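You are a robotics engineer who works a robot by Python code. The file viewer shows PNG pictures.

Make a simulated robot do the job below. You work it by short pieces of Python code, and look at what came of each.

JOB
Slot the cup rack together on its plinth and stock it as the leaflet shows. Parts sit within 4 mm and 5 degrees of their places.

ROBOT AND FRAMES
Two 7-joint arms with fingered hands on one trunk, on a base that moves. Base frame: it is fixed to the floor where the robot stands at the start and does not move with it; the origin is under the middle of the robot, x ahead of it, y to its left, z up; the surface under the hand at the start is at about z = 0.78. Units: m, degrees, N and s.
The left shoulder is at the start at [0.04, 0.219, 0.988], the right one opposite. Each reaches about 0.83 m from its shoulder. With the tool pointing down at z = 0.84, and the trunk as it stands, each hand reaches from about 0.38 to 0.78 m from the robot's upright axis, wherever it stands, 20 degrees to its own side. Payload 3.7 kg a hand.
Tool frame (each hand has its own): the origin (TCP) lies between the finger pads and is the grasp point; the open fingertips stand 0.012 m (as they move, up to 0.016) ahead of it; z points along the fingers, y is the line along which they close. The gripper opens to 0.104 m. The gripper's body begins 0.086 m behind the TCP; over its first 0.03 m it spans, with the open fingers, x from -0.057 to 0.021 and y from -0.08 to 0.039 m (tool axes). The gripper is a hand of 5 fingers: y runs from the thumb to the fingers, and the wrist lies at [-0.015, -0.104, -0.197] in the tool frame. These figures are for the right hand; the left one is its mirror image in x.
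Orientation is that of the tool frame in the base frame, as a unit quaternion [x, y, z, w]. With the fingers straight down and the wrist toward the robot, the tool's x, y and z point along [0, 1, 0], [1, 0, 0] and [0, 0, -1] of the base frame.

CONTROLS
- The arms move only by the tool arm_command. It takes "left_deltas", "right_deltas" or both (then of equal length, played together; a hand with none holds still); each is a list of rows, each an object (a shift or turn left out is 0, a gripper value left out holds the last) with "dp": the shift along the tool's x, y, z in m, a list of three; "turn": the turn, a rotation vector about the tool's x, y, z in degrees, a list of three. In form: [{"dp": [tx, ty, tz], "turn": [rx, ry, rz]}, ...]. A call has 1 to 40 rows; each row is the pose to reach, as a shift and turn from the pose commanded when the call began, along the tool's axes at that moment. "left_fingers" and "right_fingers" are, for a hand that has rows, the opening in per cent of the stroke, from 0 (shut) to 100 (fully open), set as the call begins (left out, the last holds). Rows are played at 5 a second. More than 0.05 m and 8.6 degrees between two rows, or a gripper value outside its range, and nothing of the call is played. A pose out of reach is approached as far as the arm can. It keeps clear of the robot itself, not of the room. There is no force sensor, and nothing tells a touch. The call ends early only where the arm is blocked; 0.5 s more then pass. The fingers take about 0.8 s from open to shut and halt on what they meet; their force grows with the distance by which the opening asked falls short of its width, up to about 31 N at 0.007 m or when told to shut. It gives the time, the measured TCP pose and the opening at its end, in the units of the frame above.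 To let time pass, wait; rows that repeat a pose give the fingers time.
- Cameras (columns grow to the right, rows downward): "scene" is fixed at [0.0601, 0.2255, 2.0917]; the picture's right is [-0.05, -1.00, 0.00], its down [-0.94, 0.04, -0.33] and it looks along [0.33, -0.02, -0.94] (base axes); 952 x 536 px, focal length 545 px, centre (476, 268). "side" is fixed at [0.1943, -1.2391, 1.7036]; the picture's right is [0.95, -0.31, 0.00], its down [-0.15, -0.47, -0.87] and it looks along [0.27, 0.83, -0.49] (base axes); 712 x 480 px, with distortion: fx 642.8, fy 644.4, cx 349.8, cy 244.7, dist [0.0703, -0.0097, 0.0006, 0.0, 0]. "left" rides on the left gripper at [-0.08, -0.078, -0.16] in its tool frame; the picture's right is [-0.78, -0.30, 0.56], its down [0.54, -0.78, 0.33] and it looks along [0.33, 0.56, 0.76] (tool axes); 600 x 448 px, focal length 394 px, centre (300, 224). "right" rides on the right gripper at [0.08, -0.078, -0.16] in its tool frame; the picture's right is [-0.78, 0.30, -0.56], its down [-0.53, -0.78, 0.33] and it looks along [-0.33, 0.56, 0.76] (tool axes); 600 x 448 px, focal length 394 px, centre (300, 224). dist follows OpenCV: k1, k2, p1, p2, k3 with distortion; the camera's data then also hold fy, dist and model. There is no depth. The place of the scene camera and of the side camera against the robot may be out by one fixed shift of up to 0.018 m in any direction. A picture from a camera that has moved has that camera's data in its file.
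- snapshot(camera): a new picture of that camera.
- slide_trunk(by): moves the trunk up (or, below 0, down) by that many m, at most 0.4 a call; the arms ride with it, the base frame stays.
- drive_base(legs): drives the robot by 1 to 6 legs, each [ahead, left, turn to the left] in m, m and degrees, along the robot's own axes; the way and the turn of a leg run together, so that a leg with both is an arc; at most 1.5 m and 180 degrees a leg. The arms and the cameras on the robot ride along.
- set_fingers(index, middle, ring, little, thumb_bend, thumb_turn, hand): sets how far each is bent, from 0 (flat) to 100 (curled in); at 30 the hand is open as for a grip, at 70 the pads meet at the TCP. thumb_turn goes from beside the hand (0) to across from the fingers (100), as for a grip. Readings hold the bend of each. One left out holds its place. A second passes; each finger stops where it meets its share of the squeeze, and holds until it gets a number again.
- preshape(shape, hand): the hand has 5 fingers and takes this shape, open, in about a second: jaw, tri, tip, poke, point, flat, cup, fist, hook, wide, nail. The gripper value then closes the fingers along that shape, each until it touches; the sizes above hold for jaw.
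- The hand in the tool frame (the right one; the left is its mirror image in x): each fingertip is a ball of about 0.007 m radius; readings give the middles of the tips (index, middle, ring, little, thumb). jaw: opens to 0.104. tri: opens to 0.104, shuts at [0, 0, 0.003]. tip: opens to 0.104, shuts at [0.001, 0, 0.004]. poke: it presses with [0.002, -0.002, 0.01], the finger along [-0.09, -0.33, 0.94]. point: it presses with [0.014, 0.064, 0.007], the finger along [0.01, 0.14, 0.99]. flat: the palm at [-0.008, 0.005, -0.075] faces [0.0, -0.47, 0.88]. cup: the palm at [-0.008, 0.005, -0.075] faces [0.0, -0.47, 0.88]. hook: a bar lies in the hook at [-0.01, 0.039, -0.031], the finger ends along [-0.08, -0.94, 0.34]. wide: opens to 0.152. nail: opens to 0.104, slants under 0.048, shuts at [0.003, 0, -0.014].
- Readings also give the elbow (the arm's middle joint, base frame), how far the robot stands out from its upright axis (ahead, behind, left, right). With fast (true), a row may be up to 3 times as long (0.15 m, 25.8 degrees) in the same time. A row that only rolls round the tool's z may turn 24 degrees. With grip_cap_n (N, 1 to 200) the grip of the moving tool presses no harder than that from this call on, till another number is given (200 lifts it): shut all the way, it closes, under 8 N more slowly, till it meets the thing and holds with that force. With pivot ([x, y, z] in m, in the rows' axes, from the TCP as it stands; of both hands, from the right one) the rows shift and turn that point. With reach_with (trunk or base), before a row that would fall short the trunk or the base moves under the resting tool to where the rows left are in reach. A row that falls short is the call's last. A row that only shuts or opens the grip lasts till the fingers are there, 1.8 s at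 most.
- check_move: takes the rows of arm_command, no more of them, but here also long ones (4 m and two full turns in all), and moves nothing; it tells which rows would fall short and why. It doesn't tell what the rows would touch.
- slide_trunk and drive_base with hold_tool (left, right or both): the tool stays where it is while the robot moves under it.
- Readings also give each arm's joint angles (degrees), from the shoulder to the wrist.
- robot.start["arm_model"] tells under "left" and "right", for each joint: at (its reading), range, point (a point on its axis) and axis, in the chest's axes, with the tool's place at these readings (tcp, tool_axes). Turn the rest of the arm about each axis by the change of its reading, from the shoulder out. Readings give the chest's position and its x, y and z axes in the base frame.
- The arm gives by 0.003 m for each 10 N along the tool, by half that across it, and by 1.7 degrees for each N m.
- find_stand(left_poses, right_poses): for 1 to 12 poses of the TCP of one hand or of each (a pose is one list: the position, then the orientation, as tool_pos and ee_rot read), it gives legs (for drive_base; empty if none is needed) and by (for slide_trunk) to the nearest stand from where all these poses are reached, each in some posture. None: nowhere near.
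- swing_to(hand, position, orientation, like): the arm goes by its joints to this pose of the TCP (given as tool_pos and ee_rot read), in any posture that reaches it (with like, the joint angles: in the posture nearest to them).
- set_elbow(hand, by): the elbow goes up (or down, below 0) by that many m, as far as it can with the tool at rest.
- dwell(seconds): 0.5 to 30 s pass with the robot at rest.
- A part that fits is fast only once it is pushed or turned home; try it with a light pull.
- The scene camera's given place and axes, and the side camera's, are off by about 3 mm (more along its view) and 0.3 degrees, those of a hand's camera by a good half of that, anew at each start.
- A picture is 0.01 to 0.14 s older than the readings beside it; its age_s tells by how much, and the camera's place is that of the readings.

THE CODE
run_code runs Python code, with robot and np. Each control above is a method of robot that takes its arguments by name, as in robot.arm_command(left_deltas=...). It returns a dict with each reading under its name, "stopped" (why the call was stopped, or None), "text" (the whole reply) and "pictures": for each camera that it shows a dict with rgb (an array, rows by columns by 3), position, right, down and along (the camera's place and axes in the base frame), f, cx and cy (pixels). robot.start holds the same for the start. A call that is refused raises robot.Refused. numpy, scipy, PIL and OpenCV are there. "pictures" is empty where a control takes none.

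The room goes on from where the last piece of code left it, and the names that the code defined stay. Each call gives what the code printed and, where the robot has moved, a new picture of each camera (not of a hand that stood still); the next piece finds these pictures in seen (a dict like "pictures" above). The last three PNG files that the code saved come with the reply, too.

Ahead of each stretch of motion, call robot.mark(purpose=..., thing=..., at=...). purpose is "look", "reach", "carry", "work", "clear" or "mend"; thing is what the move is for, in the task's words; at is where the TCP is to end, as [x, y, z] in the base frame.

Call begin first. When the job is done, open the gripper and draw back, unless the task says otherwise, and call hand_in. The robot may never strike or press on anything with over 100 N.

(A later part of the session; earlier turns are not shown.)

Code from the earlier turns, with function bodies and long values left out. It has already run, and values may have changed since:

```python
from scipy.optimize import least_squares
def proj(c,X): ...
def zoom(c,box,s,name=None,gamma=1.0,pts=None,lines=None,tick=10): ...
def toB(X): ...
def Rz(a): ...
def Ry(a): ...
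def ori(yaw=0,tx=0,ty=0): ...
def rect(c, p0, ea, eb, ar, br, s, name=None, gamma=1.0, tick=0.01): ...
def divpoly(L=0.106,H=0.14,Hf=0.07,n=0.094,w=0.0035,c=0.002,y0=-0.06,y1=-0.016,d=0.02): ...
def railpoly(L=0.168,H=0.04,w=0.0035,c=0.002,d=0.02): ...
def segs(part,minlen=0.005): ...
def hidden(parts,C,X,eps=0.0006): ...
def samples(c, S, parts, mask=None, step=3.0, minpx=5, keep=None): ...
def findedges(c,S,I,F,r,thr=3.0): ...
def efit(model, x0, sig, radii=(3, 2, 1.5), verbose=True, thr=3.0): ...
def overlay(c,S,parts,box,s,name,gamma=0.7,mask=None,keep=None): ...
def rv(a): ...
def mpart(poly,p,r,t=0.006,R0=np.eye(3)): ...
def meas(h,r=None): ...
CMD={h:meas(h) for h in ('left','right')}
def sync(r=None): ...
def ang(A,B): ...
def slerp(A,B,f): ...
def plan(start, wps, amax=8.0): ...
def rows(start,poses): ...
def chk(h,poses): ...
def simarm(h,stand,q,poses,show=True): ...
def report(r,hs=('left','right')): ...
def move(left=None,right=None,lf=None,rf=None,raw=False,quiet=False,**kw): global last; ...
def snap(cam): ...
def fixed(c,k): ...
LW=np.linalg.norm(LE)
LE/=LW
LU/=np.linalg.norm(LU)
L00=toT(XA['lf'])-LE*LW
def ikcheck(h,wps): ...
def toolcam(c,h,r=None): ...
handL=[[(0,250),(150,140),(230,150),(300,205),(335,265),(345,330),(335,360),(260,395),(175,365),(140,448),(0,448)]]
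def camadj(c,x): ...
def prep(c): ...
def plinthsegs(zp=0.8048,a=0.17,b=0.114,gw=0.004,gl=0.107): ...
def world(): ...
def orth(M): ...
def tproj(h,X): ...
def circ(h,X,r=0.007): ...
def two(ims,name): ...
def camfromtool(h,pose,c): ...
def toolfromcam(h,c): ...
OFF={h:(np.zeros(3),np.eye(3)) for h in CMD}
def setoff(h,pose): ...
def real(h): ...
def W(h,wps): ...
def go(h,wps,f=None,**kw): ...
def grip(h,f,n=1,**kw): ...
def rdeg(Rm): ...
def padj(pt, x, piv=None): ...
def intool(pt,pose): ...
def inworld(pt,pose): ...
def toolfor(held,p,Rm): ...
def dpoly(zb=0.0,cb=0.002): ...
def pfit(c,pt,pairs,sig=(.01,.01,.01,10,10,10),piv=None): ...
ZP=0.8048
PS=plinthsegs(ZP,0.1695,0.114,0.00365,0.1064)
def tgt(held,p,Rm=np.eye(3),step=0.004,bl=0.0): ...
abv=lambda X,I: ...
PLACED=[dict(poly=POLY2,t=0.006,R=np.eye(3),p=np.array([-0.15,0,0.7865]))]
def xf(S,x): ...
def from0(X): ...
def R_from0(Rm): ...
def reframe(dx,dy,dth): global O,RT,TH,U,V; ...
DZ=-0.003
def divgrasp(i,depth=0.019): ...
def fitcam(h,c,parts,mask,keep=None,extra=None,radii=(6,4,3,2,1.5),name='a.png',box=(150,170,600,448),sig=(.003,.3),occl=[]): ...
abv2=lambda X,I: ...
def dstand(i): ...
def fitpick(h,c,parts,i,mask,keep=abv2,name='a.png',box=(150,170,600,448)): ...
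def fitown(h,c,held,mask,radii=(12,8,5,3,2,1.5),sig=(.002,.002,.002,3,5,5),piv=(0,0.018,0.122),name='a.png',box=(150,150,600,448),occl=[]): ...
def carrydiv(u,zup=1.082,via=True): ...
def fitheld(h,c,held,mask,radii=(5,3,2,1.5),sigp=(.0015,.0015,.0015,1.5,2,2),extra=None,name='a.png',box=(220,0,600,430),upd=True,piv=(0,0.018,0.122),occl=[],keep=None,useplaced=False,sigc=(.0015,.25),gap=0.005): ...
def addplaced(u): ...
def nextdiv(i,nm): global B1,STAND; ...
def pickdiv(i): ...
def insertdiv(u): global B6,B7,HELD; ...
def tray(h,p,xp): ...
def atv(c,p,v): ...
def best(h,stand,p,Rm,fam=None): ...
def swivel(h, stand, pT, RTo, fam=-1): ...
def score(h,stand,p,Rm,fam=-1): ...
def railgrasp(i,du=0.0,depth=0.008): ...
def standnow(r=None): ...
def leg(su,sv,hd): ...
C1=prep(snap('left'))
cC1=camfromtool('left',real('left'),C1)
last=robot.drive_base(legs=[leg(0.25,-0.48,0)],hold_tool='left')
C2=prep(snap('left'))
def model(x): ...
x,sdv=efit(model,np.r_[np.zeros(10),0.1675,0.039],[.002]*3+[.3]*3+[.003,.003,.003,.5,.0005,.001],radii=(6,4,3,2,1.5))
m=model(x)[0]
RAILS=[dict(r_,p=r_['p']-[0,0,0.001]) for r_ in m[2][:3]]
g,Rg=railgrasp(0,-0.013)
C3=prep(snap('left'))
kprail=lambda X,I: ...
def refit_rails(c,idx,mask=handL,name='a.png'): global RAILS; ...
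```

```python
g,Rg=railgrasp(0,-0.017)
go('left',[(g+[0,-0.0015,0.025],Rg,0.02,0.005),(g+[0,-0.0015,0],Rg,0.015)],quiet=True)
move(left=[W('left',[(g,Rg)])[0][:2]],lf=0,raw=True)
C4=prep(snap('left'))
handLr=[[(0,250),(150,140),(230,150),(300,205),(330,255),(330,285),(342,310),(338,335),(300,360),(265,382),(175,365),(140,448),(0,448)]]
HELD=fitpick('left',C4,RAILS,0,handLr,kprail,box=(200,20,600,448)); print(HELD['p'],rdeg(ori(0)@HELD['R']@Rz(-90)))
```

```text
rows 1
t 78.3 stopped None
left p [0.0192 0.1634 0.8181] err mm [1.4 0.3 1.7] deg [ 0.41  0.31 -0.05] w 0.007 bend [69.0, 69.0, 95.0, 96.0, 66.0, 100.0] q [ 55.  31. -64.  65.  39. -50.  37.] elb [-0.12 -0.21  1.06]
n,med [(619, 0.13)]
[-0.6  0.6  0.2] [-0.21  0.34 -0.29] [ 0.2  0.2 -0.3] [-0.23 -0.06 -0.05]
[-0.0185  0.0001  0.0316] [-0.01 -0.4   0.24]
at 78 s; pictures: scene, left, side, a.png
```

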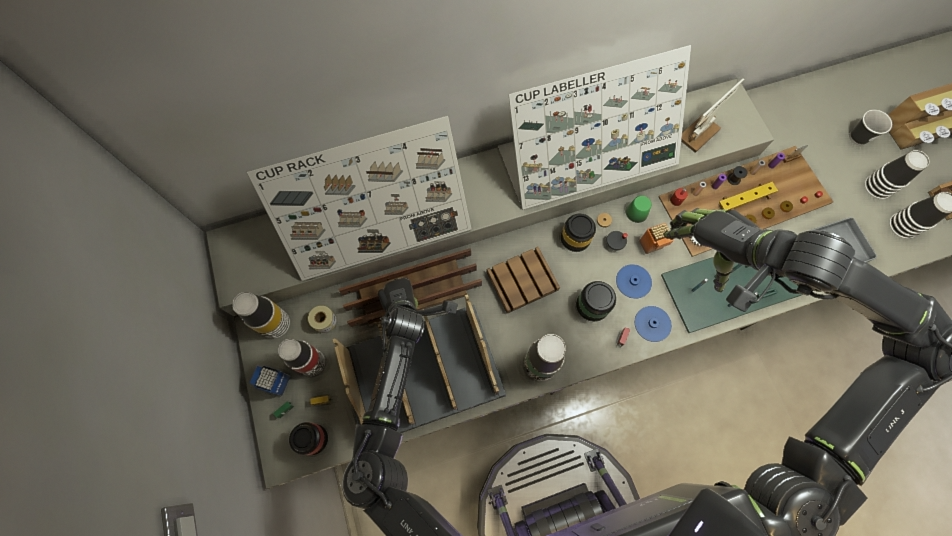

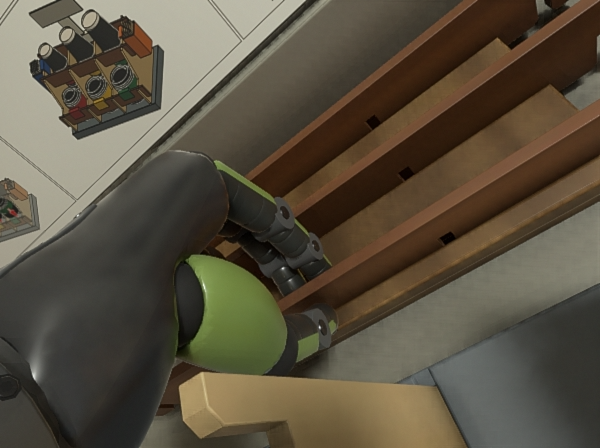

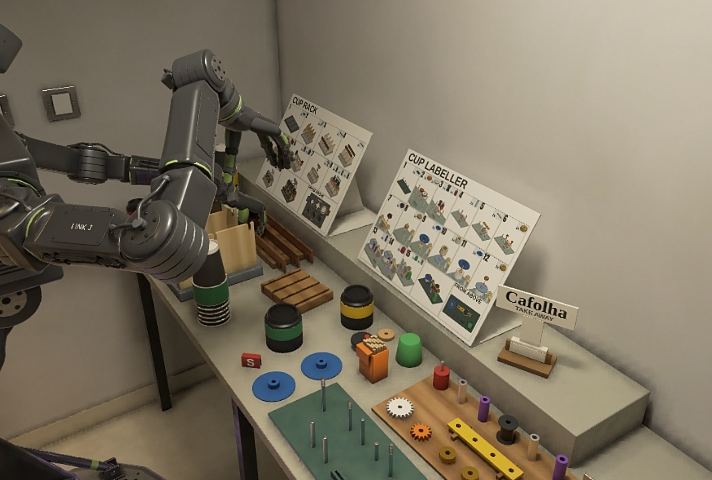

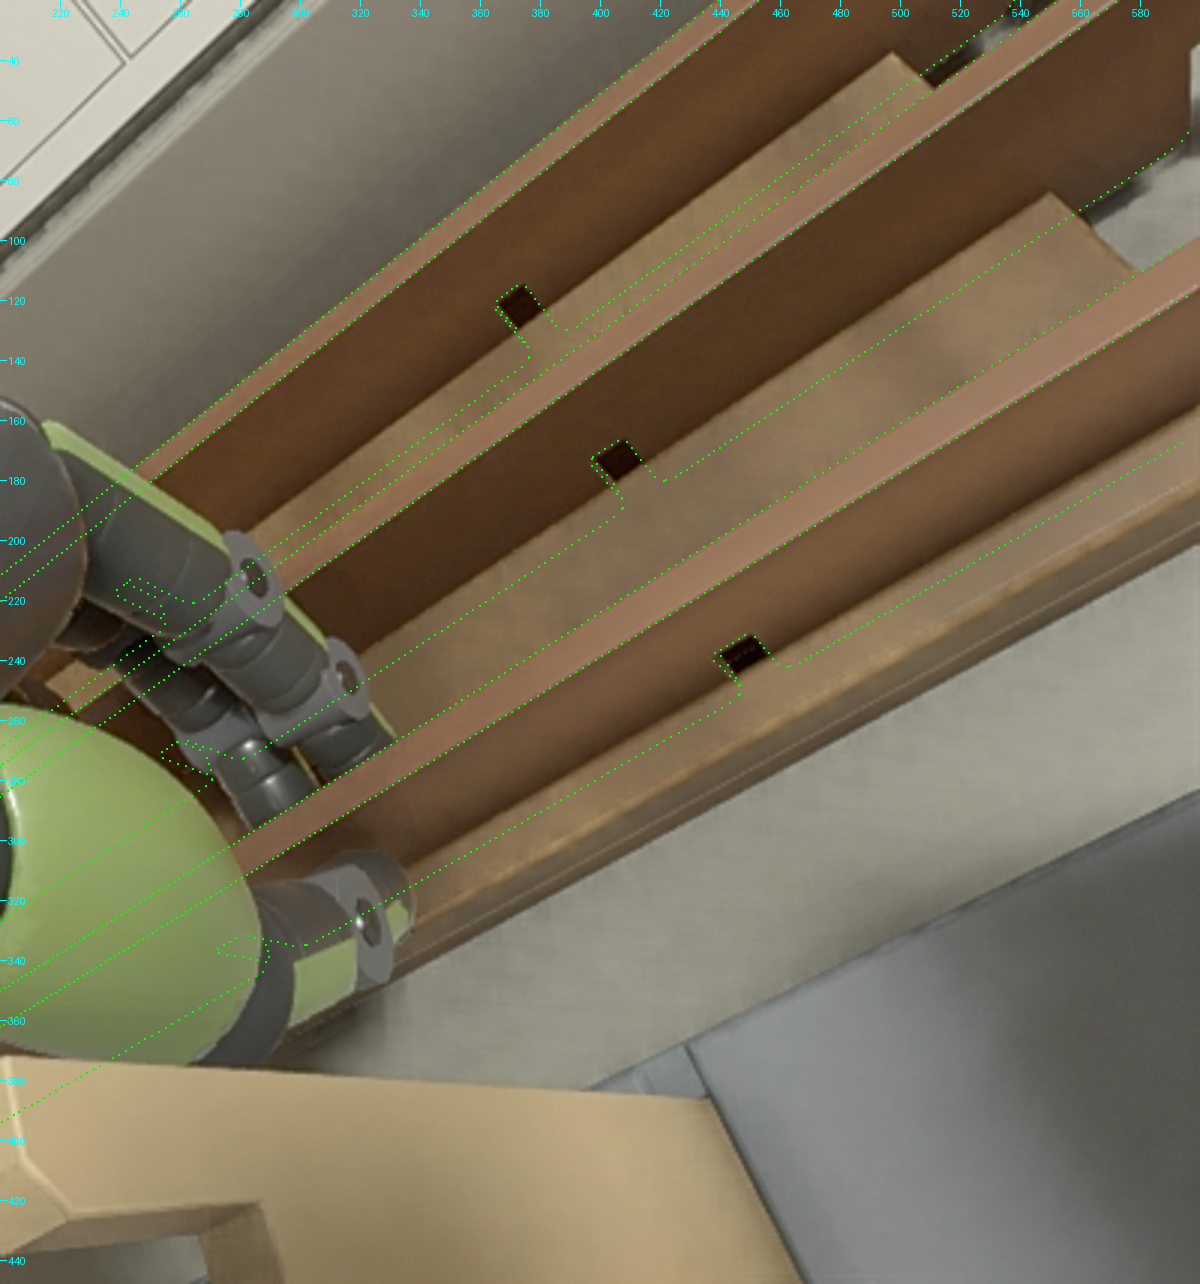

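```python
robot.mark(purpose='carry',thing='front rail',at=list(toB(toolfor(HELD,(0,-0.0942,0.8228),Rz(90))[0])))
p0,R0_=real('left')
go('left',[(p0+[0,0,0.002],R0_,0.002,0),(p0+[0,0,0.025],R0_,0.012,0),(p0+[0,0,0.168],R0_,0.04)])
C5=prep(snap('left'))
H2=fitown('left',C5,HELD,handLr,piv=(0,0.018,0.028),sig=(.0015,.0015,.0015,6,3,4),box=(150,60,600,448))
```

```text
rows 8
t 80.9 stopped None
left p [0.0186 0.1611 0.9832] err mm [ 0.8 -1.9 -1.2] deg [ 0.41  0.31 -0.05] w 0.0 bend [70.0, 70.0, 100.0, 100.0, 69.0, 100.0] q [ 67.  37. -59.  79.  47. -71.  36.] elb [-0.15 -0.19  1.13]
n,med [(215, 0.12)]
slip [-0.7 -1.6  1.1] [-7.59  0.26 -0.09]
at 81 s; pictures: scene, left, side, a.png
```

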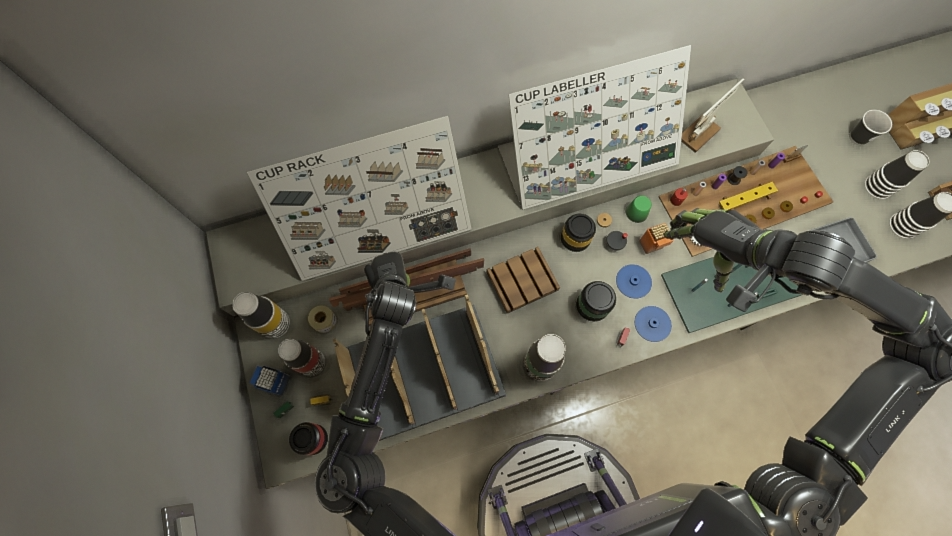

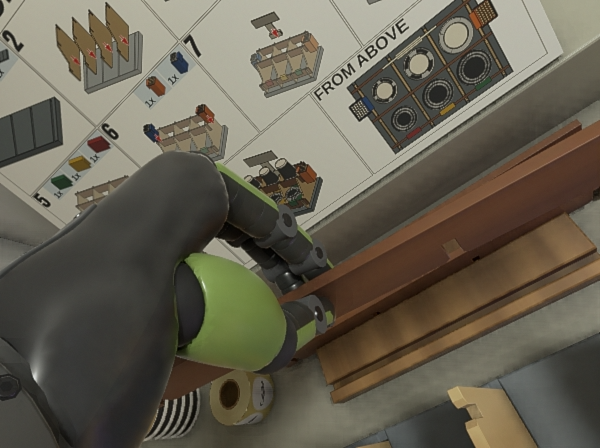

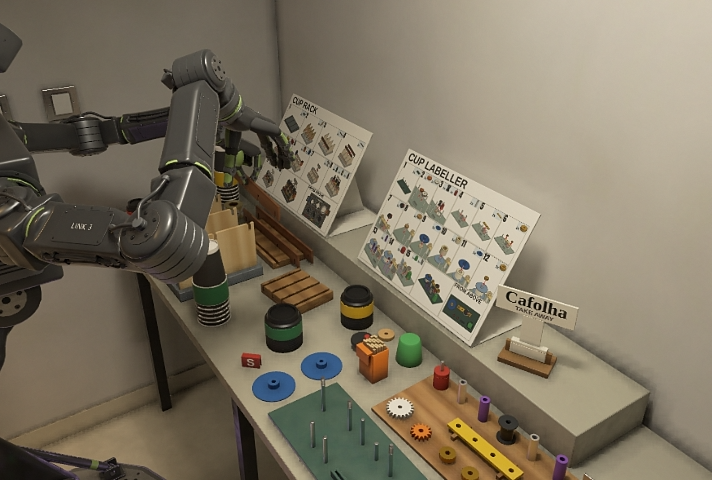

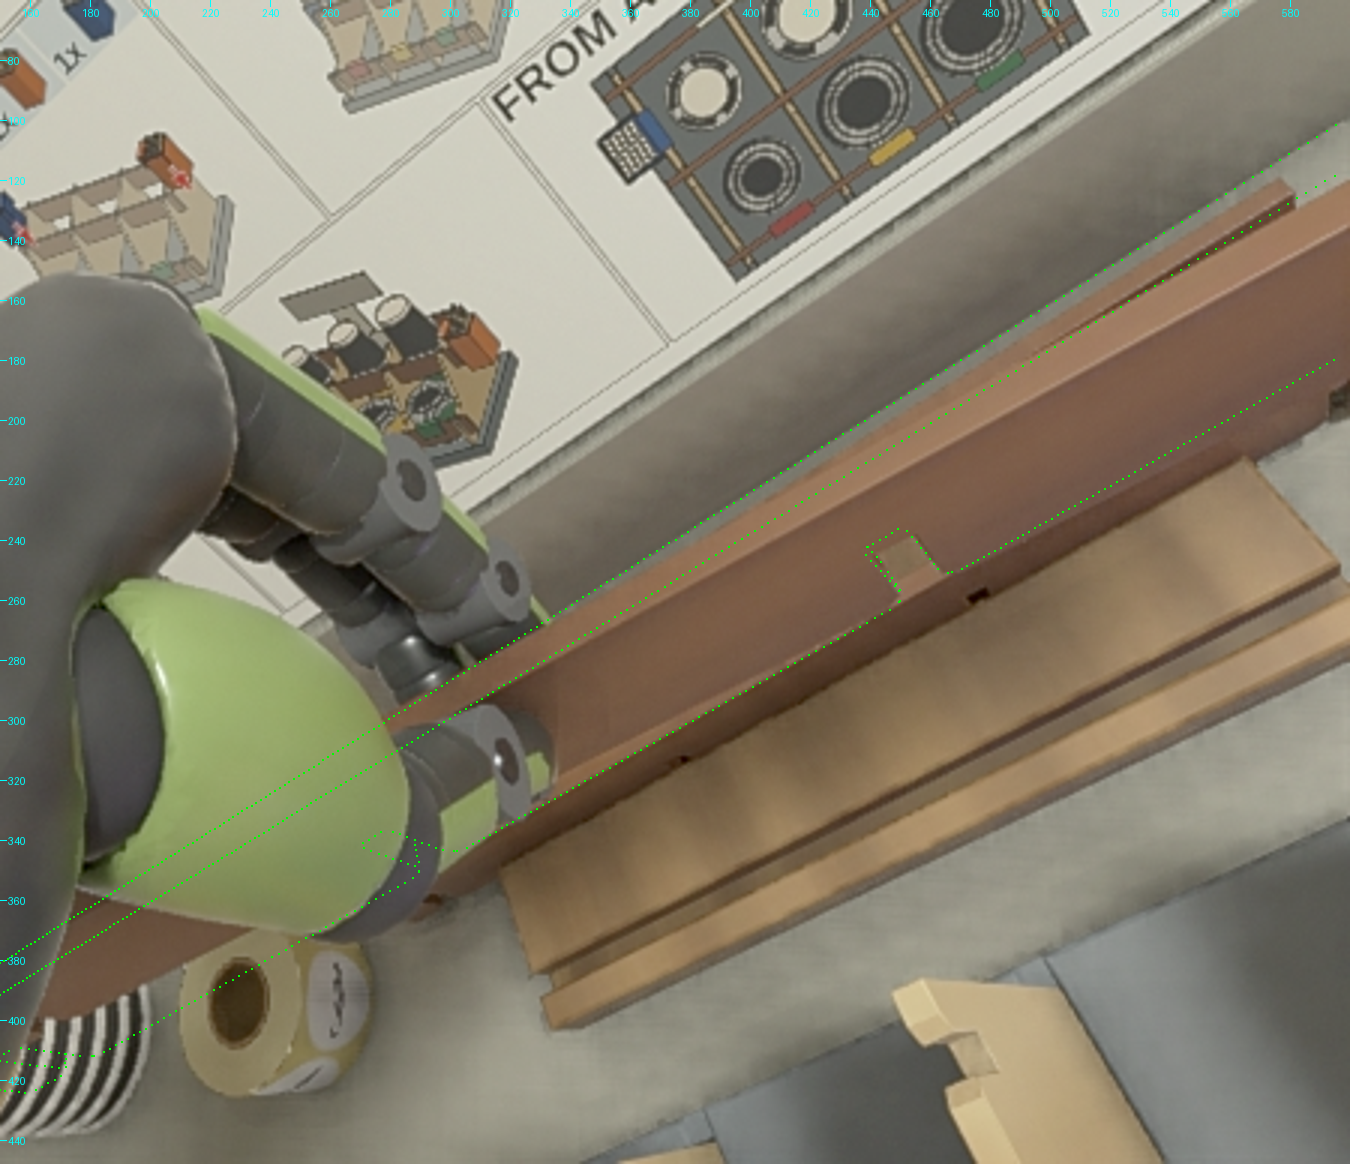

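```python
S5={k:prep(fixed(snap(k),kk)) for k,kk in (('scene','sc'),('side','sd'))}
zoom(S5['scene'],(320,235,500,335),8,'a.png',0.7); zoom(S5['side'],(200,150,330,280),8,'b.png',0.6); zoom(C5,(380,110,600,300),6,'c.png',0.6)
```

```text
at 81 s; pictures: a.png, b.png, c.png
```

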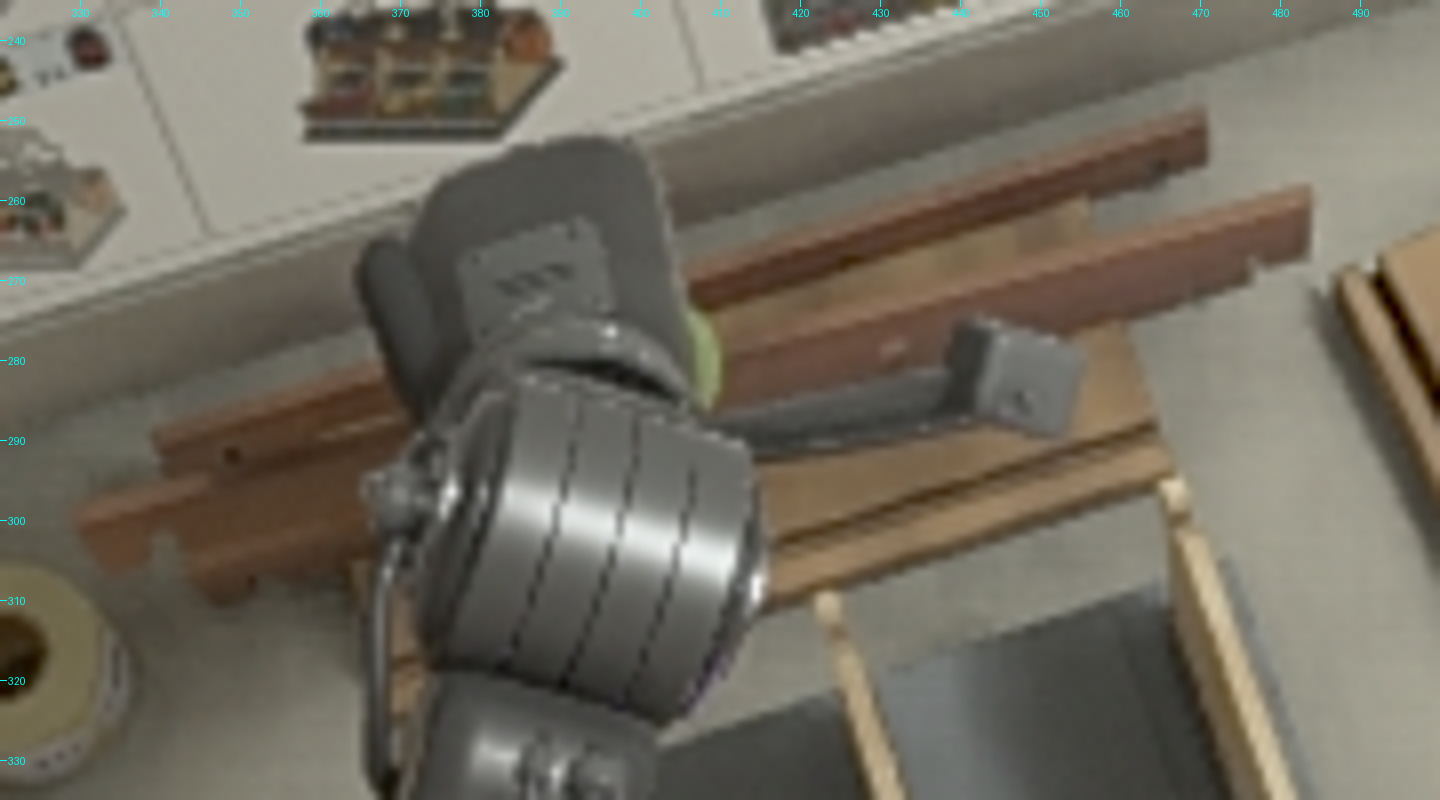

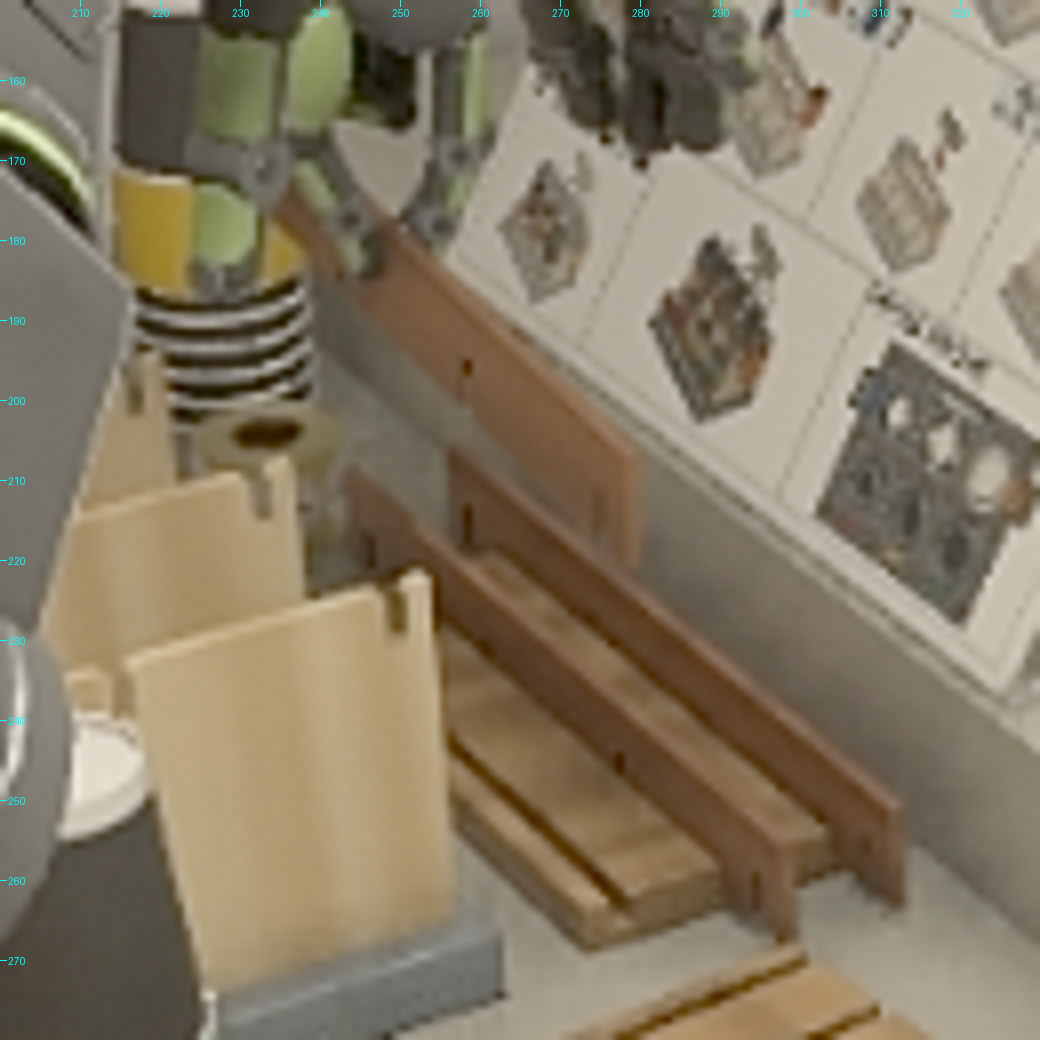

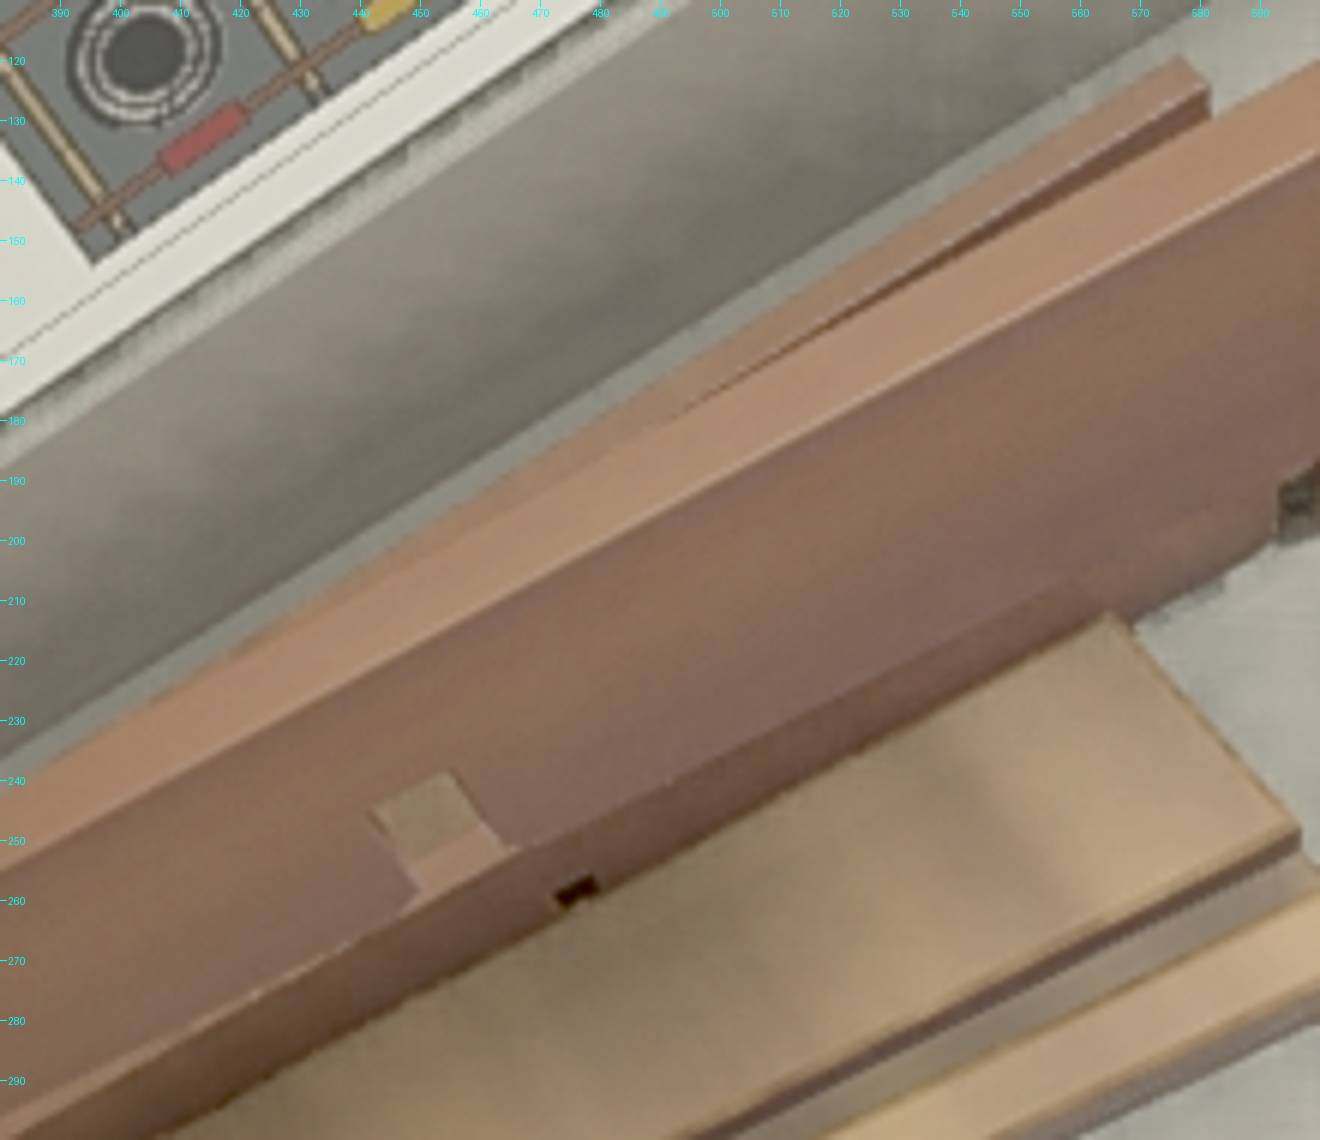

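```python
msc=[[(365,250),(412,250),(418,320),(385,440),(395,536),(315,536),(315,450),(345,400),(365,330)],[(410,280),(455,270),(458,292),(410,295)]]
msd=[[(0,0),(300,60),(300,172),(262,185),(215,200),(205,236),(220,240),(232,330),(190,330),(190,285),(100,270),(0,300)]]
allr=[dict(r_) for r_ in RAILS[1:]]
def model(x):
    S=np.concatenate([segs(p) for p in PLACED]+[PS]); kp=lambda X,I:X[:,2]>ZP-0.0003
    return [(camadj(S5['scene'],x[:6]),S,PLACED,msc,kp),(camadj(S5['side'],x[6:]),S,PLACED,msd,kp)]
x,sdv=efit(model,np.zeros(12),([.002]*3+[.03]*3)*2,radii=(2.5,2,1.5)); print(x[:3]*1000,x[3:6],x[6:9]*1000,x[9:],sdv[:3]*1000,sdv[6:9]*1000)
m=model(x); overlay(*m[0][:3],(325,285,515,455),6,'a.png',keep=m[0][4],mask=msc); overlay(*m[1][:3],(160,180,280,310),8,'b.png',keep=m[1][4],mask=msd)
CA2={'sc':m[0][0],'sd':m[1][0]}
```

```text
n,med [(314, 0.17), (120, 0.32)]
[ 0.1785  3.6226 -5.5565] [ 0.0104 -0.0076  0.0139] [ 0.6209  0.5498 -3.5721] [-0.0047 -0.0214 -0.0033] [0.6093 0.6698 1.0724] [1.5869 1.0175 1.1725]
at 81 s; pictures: a.png, b.png
```

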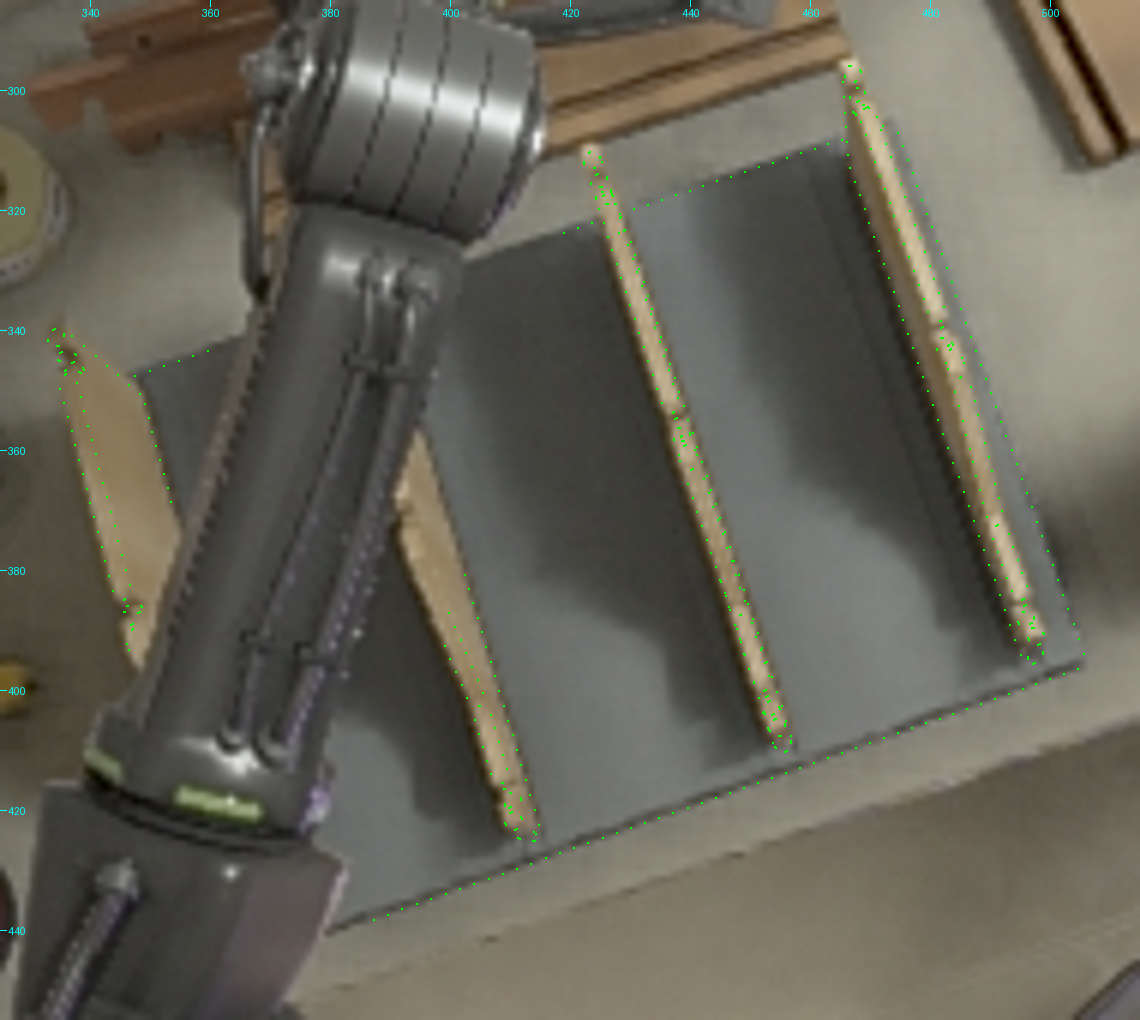

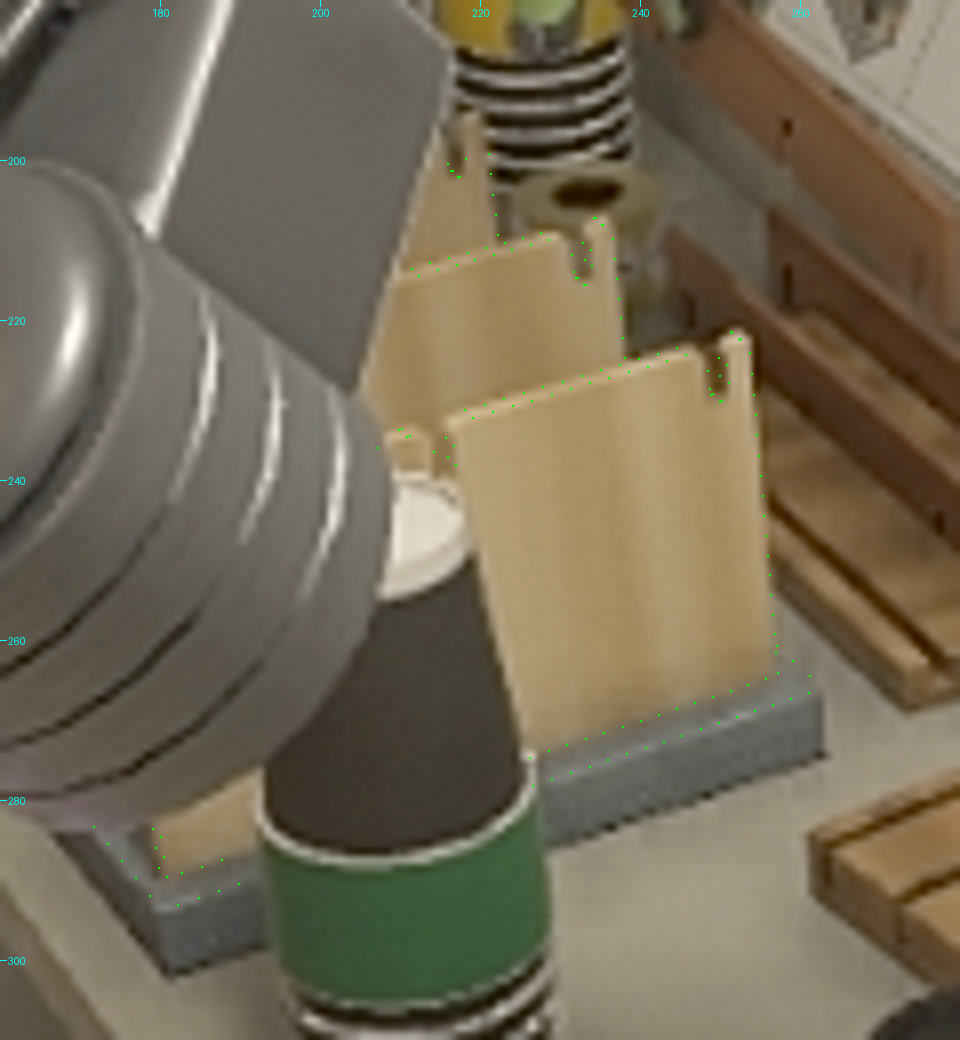

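```python
def fixed2(c,k):
    c=dict(c); 
    for a in ('position','right','down','along'): c[a]=CA2[k][a]
    return prep(c)
def mpfit(pt,obs,sig=(.003,.003,.003,8,5,8),piv=None):
    sig=np.array(sig)
    def f(z):
        p=padj(pt,z*sig,piv); return np.r_[np.concatenate([(proj(c,toB(np.array(a)@p['R'].T+p['p']))-q)/0.5 for c,a,q in obs]),z]
    s=least_squares(f,np.zeros(6)); print('res',np.round(s.fun[:-6]*0.5,1),np.round(s.x*sig,4)); return padj(pt,s.x*sig,piv)
cs,cd=fixed2(S5['scene'],'sc'),fixed2(S5['side'],'sd'); ch=camfromtool('left',real('left'),C5); Lr=0.1672
b=mpfit(inworld(HELD,real('left')),[(cs,(0,-Lr,.039),(483.7,259)),(cs,(0,Lr,.039),(329.3,299.3)),(cd,(0,-Lr,.039),(279.3,207.2)),(cd,(0,-Lr,0),(278.8,220.5)),
  (ch,(-.003,-.0466,.02),(441.7,245)),(ch,(-.003,-.0534,.02),(455,238)),(ch,(-.003,-.0554,0),(467,251))],piv=(0,0.018,0.028))
H2=fitown('left',C5,intool(b,real('left')),handLr,radii=(3,2,1.5),piv=(0,0.018,0.028),sig=(.001,.001,.001,3,.4,.4),box=(150,60,600,448))
b=inworld(H2,real('left')); print(b['p'],rdeg(b['R']@Rz(-90)))
```

```text
res [ 0.5  1.  -0.5  0.2  0.4 -0.2  0.9 -0.  -0.5  0.   0.1 -0.1  0.4  0.1] [ 0.0008  0.0005  0.0001 -1.9366  4.5529 -1.5887]
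n,med [(301, 0.12)]
slip [-0.5  0.4 -1.9] [-1.87 -1.05  0.18]
[0.038  0.1608 0.9542] [-3.63  3.11 -2.32]
at 81 s; pictures: a.png
```

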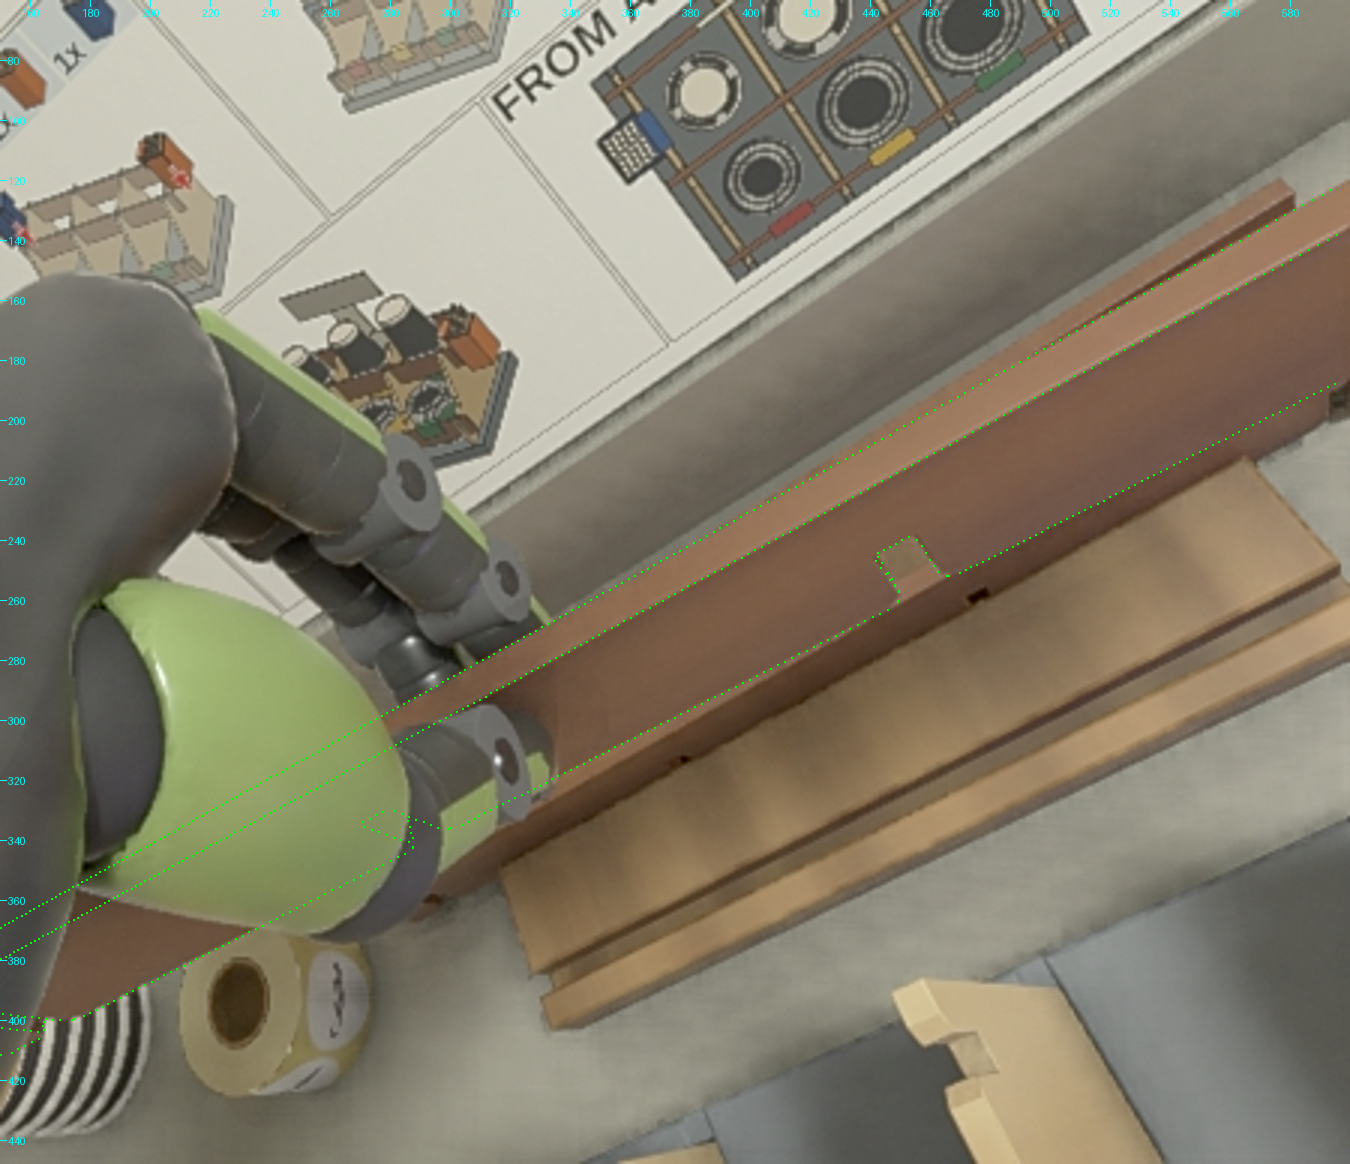

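```python
HELD=intool(padj(b,np.array([0,0,0,0,0.5,0]),(0,0.018,0.028)),real('left'))
R90=Rz(90); ZF=0.7862+0.0756; ZB=0.7862+0.145
t1=toolfor(HELD,(0.03,0.13,0.962),R90); t2=toolfor(HELD,(0,-0.085,0.958),R90); t3=toolfor(HELD,(0,-0.0942,ZF+0.014),R90)
wl=[(t1[0],t1[1],0.03,0.02),(t2[0],t2[1],0.04,0.04),(t3[0],t3[1],0.025)]
if ikcheck('left',W('left',wl)):
    go('left',wl); C6=prep(snap('left')); cs=fixed2(snap('scene'),'sc'); cd=fixed2(snap('side'),'sd')
    b=inworld(HELD,real('left')); ch=camfromtool('left',real('left'),C6)
    S=np.concatenate([segs(p) for p in [b]+PLACED]+[PS])
    overlay(ch,S,[b]+PLACED,(150,0,600,448),3,'a.png',keep=abv); overlay(cs,S,[b]+PLACED,(325,330,525,460),6,'b.png',keep=abv)
```

```text
left 11 every row is in reach
rows 11
t 83.9 stopped None
left p [-0.0211 -0.0955  0.9047] err mm [ 1.  -0.6 -0.3] deg [ 0.24 -0.08  0.27] w 0.0 bend [70.0, 70.0, 100.0, 100.0, 69.0, 100.0] q [ 35.  77. -62. 136.  25. -60.  74.] elb [-0.28 -0.38  1.15]
at 84 s; pictures: scene, left, side, a.png, b.png
```

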